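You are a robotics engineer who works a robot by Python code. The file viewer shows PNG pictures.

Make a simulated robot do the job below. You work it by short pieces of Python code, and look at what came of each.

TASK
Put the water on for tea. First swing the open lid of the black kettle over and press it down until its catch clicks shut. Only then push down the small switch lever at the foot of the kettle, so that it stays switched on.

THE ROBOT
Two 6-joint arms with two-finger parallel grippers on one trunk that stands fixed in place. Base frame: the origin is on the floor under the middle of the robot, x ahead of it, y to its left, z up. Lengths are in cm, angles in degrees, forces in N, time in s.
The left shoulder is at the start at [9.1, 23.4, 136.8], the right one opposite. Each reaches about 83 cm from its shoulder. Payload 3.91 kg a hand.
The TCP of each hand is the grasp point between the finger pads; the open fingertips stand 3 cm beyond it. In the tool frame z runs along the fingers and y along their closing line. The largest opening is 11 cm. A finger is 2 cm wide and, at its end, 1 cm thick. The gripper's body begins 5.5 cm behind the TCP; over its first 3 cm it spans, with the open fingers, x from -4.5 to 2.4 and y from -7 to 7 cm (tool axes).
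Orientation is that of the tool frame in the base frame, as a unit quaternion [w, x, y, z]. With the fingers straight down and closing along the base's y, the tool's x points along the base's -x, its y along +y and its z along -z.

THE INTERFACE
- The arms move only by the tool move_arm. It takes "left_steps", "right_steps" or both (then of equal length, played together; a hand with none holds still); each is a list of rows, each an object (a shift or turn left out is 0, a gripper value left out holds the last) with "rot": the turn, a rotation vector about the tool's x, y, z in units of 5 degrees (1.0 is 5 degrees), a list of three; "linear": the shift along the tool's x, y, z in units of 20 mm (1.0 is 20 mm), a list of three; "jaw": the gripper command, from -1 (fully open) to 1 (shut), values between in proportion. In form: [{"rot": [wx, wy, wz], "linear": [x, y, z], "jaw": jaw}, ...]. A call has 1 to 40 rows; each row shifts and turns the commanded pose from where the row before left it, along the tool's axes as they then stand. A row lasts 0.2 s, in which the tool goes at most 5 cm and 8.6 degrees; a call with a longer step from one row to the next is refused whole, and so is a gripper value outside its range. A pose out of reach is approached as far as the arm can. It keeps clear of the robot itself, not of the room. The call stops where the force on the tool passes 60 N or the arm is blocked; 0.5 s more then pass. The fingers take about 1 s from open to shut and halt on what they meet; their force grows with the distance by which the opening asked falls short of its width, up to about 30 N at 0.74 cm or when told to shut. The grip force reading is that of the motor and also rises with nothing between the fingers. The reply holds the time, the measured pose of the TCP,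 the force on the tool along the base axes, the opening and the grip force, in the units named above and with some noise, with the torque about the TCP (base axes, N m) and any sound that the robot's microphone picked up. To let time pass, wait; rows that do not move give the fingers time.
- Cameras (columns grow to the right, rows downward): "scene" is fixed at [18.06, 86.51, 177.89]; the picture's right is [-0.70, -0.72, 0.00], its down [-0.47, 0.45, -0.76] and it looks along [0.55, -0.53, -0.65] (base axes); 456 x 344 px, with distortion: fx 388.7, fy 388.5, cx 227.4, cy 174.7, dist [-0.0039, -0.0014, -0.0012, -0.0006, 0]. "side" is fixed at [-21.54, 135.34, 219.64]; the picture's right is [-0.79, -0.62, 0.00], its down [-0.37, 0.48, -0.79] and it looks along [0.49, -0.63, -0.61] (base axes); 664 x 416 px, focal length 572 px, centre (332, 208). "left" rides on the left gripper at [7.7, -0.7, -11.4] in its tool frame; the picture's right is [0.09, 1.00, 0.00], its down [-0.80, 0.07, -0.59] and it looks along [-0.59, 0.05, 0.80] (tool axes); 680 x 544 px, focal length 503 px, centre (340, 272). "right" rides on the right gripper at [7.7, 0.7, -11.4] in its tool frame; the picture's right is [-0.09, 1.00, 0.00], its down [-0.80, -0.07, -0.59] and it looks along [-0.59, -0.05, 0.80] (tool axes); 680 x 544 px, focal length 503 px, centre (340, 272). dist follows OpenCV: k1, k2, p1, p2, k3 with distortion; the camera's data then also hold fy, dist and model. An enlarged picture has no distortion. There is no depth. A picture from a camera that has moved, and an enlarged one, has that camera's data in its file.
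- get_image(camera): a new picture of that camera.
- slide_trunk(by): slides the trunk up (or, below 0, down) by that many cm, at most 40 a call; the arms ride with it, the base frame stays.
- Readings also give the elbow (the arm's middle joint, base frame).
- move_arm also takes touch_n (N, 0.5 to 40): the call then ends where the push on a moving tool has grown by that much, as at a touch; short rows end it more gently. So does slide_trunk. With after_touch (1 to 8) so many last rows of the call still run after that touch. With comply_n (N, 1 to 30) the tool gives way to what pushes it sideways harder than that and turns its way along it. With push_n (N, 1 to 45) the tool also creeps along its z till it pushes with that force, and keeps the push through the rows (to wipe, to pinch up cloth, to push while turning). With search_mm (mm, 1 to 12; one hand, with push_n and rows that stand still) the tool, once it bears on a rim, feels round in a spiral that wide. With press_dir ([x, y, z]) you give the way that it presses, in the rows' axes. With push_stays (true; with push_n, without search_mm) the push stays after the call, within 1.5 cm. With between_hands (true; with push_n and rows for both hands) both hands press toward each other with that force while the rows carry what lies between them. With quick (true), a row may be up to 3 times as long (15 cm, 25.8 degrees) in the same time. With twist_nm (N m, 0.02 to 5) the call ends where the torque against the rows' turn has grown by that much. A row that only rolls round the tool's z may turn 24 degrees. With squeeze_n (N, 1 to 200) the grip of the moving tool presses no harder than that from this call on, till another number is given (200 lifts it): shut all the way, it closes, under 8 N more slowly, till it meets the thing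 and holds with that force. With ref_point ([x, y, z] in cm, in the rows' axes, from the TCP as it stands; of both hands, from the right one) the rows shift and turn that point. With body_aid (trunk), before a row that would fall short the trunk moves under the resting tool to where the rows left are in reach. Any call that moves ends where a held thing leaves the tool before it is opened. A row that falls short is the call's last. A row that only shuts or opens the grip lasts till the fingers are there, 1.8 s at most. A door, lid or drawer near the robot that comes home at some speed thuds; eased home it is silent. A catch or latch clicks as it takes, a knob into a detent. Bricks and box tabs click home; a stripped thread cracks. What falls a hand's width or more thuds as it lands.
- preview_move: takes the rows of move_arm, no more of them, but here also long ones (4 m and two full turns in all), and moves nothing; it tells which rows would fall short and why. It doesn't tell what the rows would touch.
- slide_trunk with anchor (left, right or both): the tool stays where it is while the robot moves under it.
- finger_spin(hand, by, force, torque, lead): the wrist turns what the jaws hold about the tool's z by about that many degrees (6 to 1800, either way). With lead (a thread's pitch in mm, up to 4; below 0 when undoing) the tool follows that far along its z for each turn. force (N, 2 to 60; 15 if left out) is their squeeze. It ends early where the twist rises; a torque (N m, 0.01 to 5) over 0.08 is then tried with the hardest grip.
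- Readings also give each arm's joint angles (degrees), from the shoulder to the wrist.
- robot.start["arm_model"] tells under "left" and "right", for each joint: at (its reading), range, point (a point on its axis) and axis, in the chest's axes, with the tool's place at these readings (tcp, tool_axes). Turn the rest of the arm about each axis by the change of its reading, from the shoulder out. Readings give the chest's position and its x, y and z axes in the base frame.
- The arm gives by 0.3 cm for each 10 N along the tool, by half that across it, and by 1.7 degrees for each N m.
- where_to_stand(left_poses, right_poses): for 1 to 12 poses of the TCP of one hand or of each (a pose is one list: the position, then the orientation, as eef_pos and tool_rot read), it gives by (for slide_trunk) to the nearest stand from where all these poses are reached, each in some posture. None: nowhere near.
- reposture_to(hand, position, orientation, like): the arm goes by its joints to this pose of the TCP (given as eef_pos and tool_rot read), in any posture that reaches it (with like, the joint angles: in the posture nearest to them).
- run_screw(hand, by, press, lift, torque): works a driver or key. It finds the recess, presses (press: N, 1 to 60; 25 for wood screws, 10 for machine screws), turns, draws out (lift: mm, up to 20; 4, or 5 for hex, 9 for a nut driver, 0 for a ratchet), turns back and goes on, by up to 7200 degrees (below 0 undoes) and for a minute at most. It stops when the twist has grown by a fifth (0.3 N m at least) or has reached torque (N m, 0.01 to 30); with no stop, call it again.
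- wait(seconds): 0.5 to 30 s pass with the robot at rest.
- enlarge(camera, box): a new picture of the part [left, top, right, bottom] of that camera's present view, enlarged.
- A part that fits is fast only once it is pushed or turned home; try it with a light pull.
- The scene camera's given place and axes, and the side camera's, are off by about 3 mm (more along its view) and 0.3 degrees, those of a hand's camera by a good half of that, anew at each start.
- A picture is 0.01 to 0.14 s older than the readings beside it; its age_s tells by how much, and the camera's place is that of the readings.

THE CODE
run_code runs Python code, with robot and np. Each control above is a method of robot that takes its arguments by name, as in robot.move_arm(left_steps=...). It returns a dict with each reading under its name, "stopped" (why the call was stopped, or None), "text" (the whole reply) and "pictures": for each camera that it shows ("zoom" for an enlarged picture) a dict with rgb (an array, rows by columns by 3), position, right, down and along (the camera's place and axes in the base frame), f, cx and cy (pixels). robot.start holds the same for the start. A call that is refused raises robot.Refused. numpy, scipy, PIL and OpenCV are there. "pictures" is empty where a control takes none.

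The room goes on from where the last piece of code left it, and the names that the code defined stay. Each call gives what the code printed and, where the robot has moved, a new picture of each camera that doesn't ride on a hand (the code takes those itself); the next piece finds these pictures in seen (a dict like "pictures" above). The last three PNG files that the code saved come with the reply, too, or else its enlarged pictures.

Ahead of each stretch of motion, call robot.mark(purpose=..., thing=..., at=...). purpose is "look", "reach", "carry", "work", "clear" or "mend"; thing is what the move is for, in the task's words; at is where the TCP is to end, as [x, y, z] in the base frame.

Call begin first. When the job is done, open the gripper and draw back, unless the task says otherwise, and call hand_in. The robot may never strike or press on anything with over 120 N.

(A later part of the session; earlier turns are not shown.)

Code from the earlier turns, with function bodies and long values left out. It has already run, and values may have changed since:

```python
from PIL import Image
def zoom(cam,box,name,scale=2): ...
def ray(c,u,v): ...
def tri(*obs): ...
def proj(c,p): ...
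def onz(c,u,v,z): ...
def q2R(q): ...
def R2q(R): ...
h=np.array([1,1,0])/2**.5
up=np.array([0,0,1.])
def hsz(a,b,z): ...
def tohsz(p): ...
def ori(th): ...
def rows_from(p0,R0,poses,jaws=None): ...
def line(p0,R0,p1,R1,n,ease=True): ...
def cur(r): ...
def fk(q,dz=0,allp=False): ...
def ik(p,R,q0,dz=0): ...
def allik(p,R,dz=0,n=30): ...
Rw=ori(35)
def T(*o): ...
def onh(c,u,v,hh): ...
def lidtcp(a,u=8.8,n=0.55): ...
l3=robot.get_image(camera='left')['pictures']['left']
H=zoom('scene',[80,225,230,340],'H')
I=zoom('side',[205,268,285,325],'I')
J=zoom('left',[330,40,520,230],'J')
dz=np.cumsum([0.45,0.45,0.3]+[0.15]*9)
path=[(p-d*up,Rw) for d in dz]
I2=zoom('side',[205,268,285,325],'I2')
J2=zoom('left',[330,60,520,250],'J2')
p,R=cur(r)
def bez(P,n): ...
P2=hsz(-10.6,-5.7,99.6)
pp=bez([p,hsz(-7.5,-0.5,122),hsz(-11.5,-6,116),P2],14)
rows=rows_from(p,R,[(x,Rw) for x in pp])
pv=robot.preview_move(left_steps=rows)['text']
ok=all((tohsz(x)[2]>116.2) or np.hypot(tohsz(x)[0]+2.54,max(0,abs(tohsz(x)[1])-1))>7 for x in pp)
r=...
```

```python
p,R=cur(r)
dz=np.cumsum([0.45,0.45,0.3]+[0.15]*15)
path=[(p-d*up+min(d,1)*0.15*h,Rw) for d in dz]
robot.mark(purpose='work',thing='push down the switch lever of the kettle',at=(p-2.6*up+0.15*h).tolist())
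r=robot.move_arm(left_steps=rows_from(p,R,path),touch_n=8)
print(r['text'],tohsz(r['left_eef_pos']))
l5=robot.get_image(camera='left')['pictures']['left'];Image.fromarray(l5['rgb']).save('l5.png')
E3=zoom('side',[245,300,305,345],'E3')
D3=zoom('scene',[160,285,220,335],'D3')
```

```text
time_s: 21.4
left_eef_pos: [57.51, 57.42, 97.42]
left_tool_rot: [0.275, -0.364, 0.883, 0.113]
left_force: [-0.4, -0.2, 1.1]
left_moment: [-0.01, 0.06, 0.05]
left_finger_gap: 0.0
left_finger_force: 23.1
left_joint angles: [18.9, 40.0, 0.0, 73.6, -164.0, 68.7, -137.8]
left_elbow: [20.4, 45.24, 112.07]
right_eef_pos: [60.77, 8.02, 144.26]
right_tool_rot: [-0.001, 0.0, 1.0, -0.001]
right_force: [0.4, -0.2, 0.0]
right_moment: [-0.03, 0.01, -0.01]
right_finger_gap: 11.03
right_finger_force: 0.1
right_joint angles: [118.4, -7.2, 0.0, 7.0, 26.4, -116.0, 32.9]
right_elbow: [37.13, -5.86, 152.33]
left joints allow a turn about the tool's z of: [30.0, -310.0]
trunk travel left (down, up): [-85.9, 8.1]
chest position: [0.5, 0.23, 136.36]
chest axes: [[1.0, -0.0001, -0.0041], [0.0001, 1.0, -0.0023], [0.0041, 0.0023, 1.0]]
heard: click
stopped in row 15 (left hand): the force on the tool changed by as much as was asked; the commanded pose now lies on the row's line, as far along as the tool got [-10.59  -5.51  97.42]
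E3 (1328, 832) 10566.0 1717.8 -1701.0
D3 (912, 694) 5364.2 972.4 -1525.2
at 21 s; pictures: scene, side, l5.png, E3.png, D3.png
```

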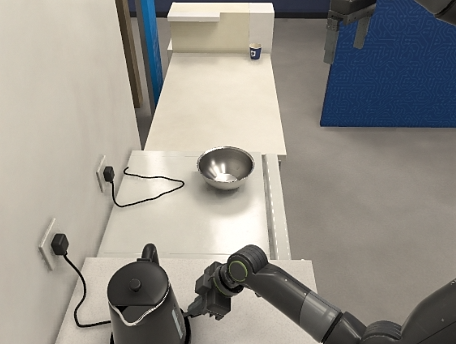

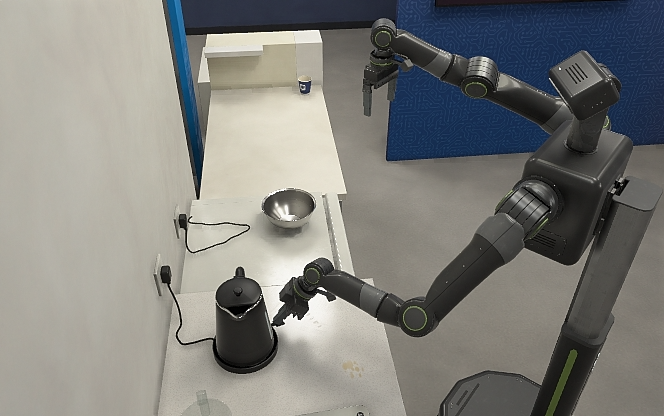

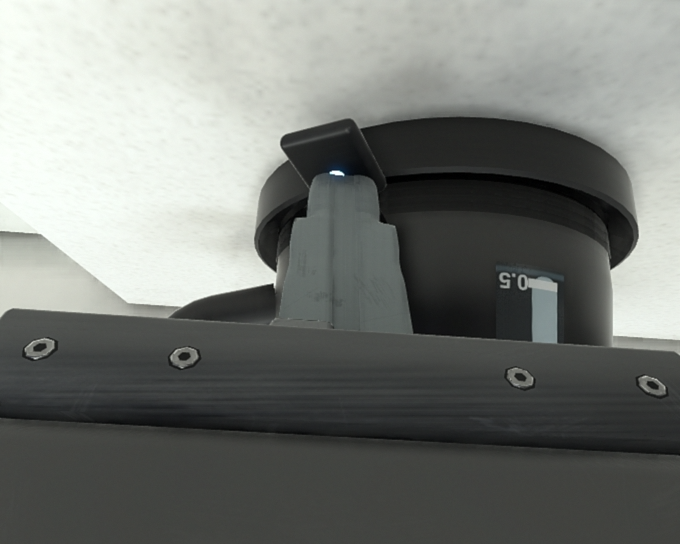

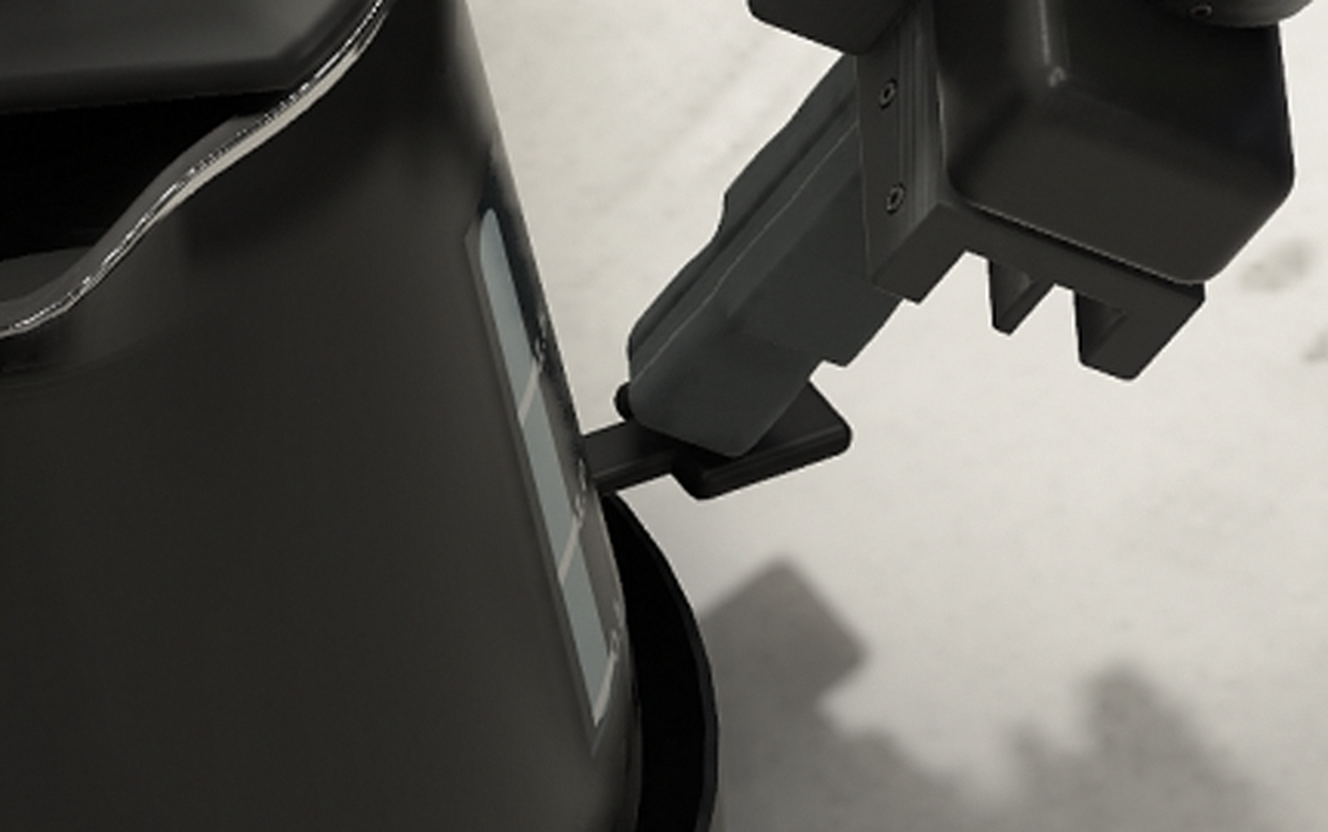

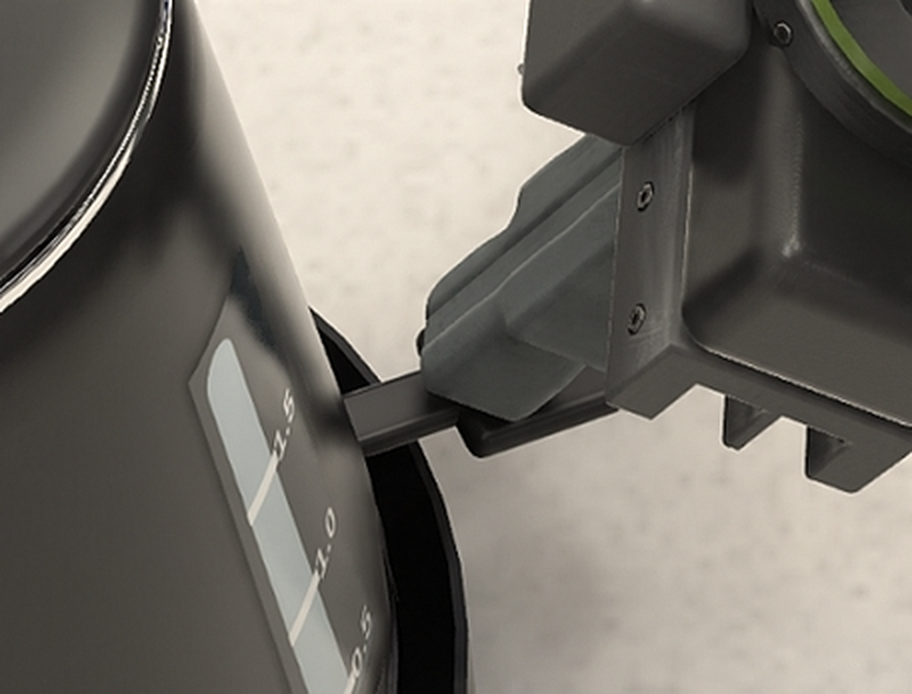

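```python
p,R=cur(r)
P3=hsz(-23,-7,113)
pp=bez([p,hsz(-12,-5.6,103),hsz(-18,-6.5,109),P3],12)
rows=rows_from(p,R,[(x,Rw) for x in pp],[None]*4+[-1]*8)
pv=robot.preview_move(left_steps=rows)['text'];print(pv)
if 'every row' in pv:
    robot.mark(purpose='clear',thing='switch lever of the kettle',at=P3.tolist())
    r=robot.move_arm(left_steps=rows)
    print(r['text'],tohsz(r['left_eef_pos']))
    l6=robot.get_image(camera='left')['pictures']['left'];Image.fromarray(l6['rgb']).save('l6.png')
    F2=zoom('side',[200,240,300,380],'F2')
    E4=zoom('side',[245,300,305,345],'E4')
```

```text
every row is in reach
time_s: 24.3
left_eef_pos: [49.74, 47.35, 112.92]
left_tool_rot: [0.281, -0.365, 0.88, 0.118]
left_force: [-0.4, -0.2, 0.0]
left_moment: [-0.03, -0.04, 0.0]
left_finger_gap: 10.99
left_finger_force: 0.1
left_joint angles: [15.1, 48.3, 0.0, 116.6, -157.2, 105.0, -122.3]
left_elbow: [17.38, 49.32, 114.55]
right_eef_pos: [60.79, 8.04, 144.28]
right_tool_rot: [-0.001, 0.0, 1.0, -0.001]
right_force: [-0.1, 0.1, -0.8]
right_moment: [0.0, 0.03, 0.02]
right_finger_gap: 11.03
right_finger_force: 0.1
right_joint angles: [118.4, -7.2, 0.0, 7.0, 26.4, -116.0, 32.9]
right_elbow: [37.13, -5.86, 152.33]
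left joints allow a turn about the tool's z of: [50.0, -290.0]
trunk travel left (down, up): [-85.9, 8.1]
chest position: [0.52, 0.25, 136.37]
chest axes: [[1.0, 0.0, -0.0042], [0.0, 1.0, -0.0025], [0.0042, 0.0025, 1.0]] [-23.2   -7.13 112.92]
F2 (1328, 832) 3396.2 1151.4 -190.2
E4 (1328, 832) 10566.0 1717.8 -1701.0
at 24 s; pictures: scene, side, l6.png, F2.png, E4.png
```

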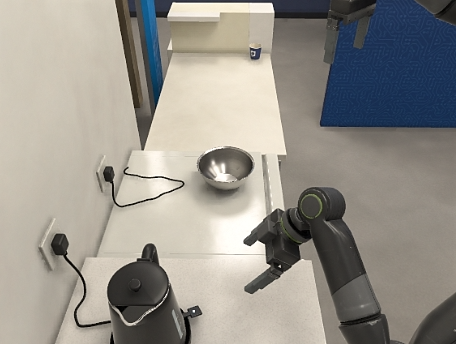

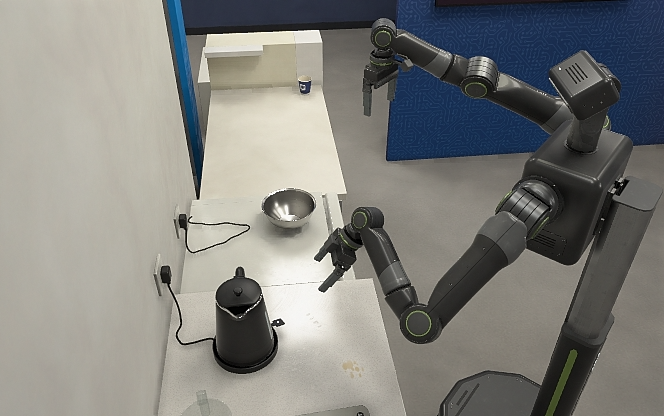

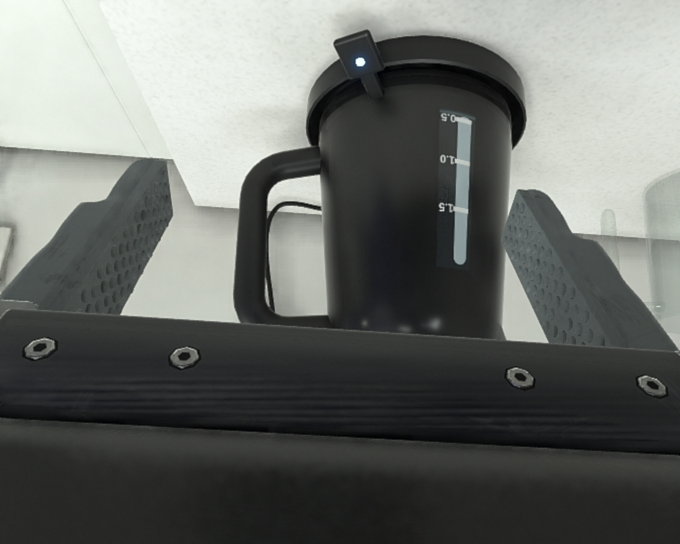

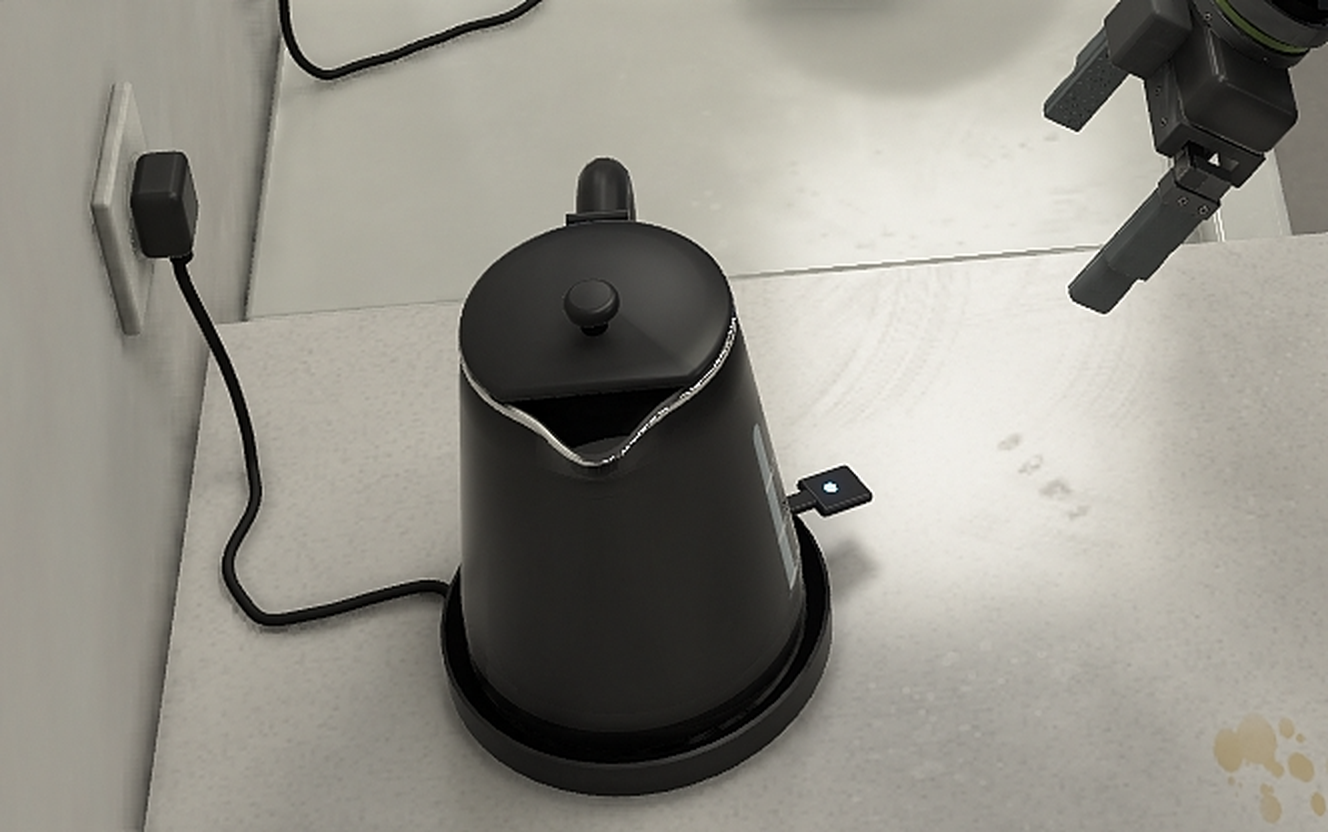

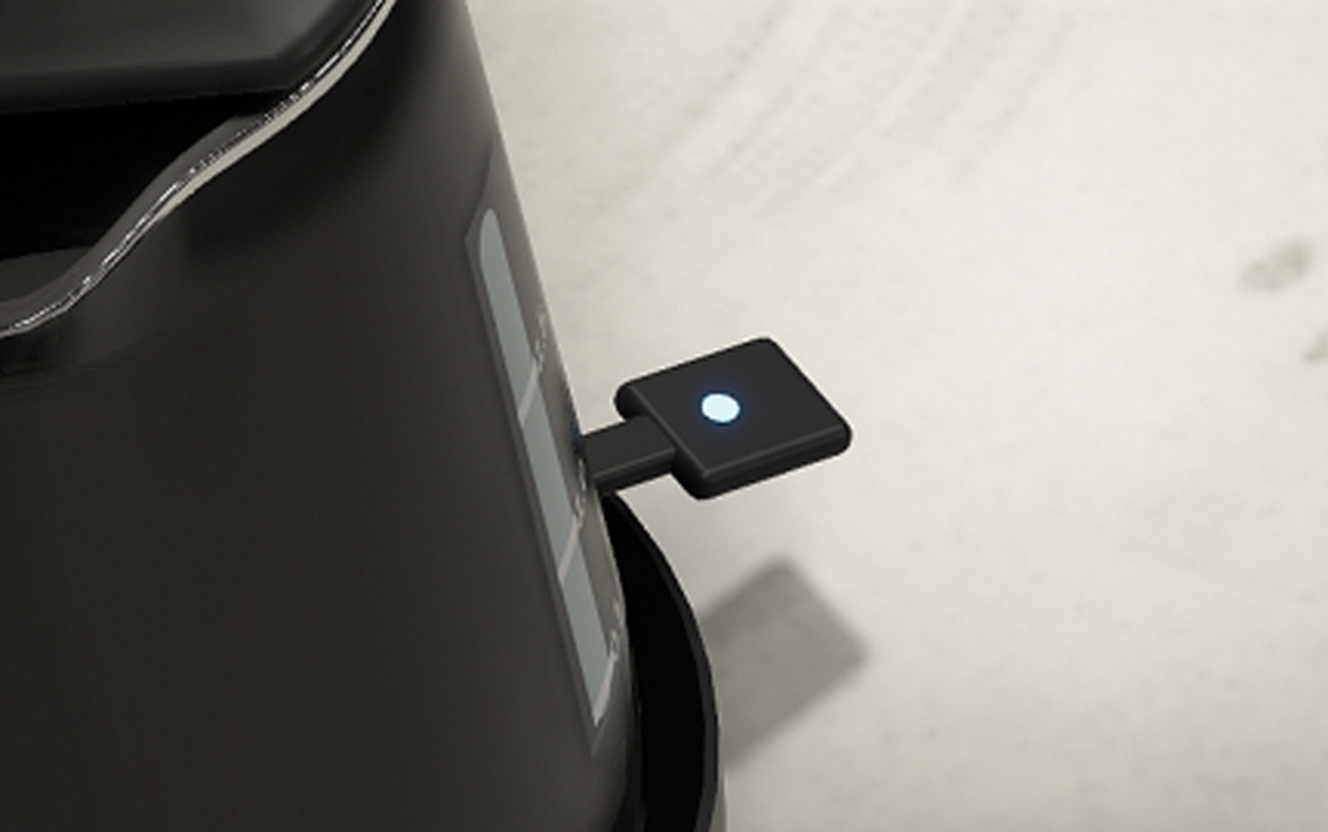

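Request:
hand_in()

```text
Handed in.
```

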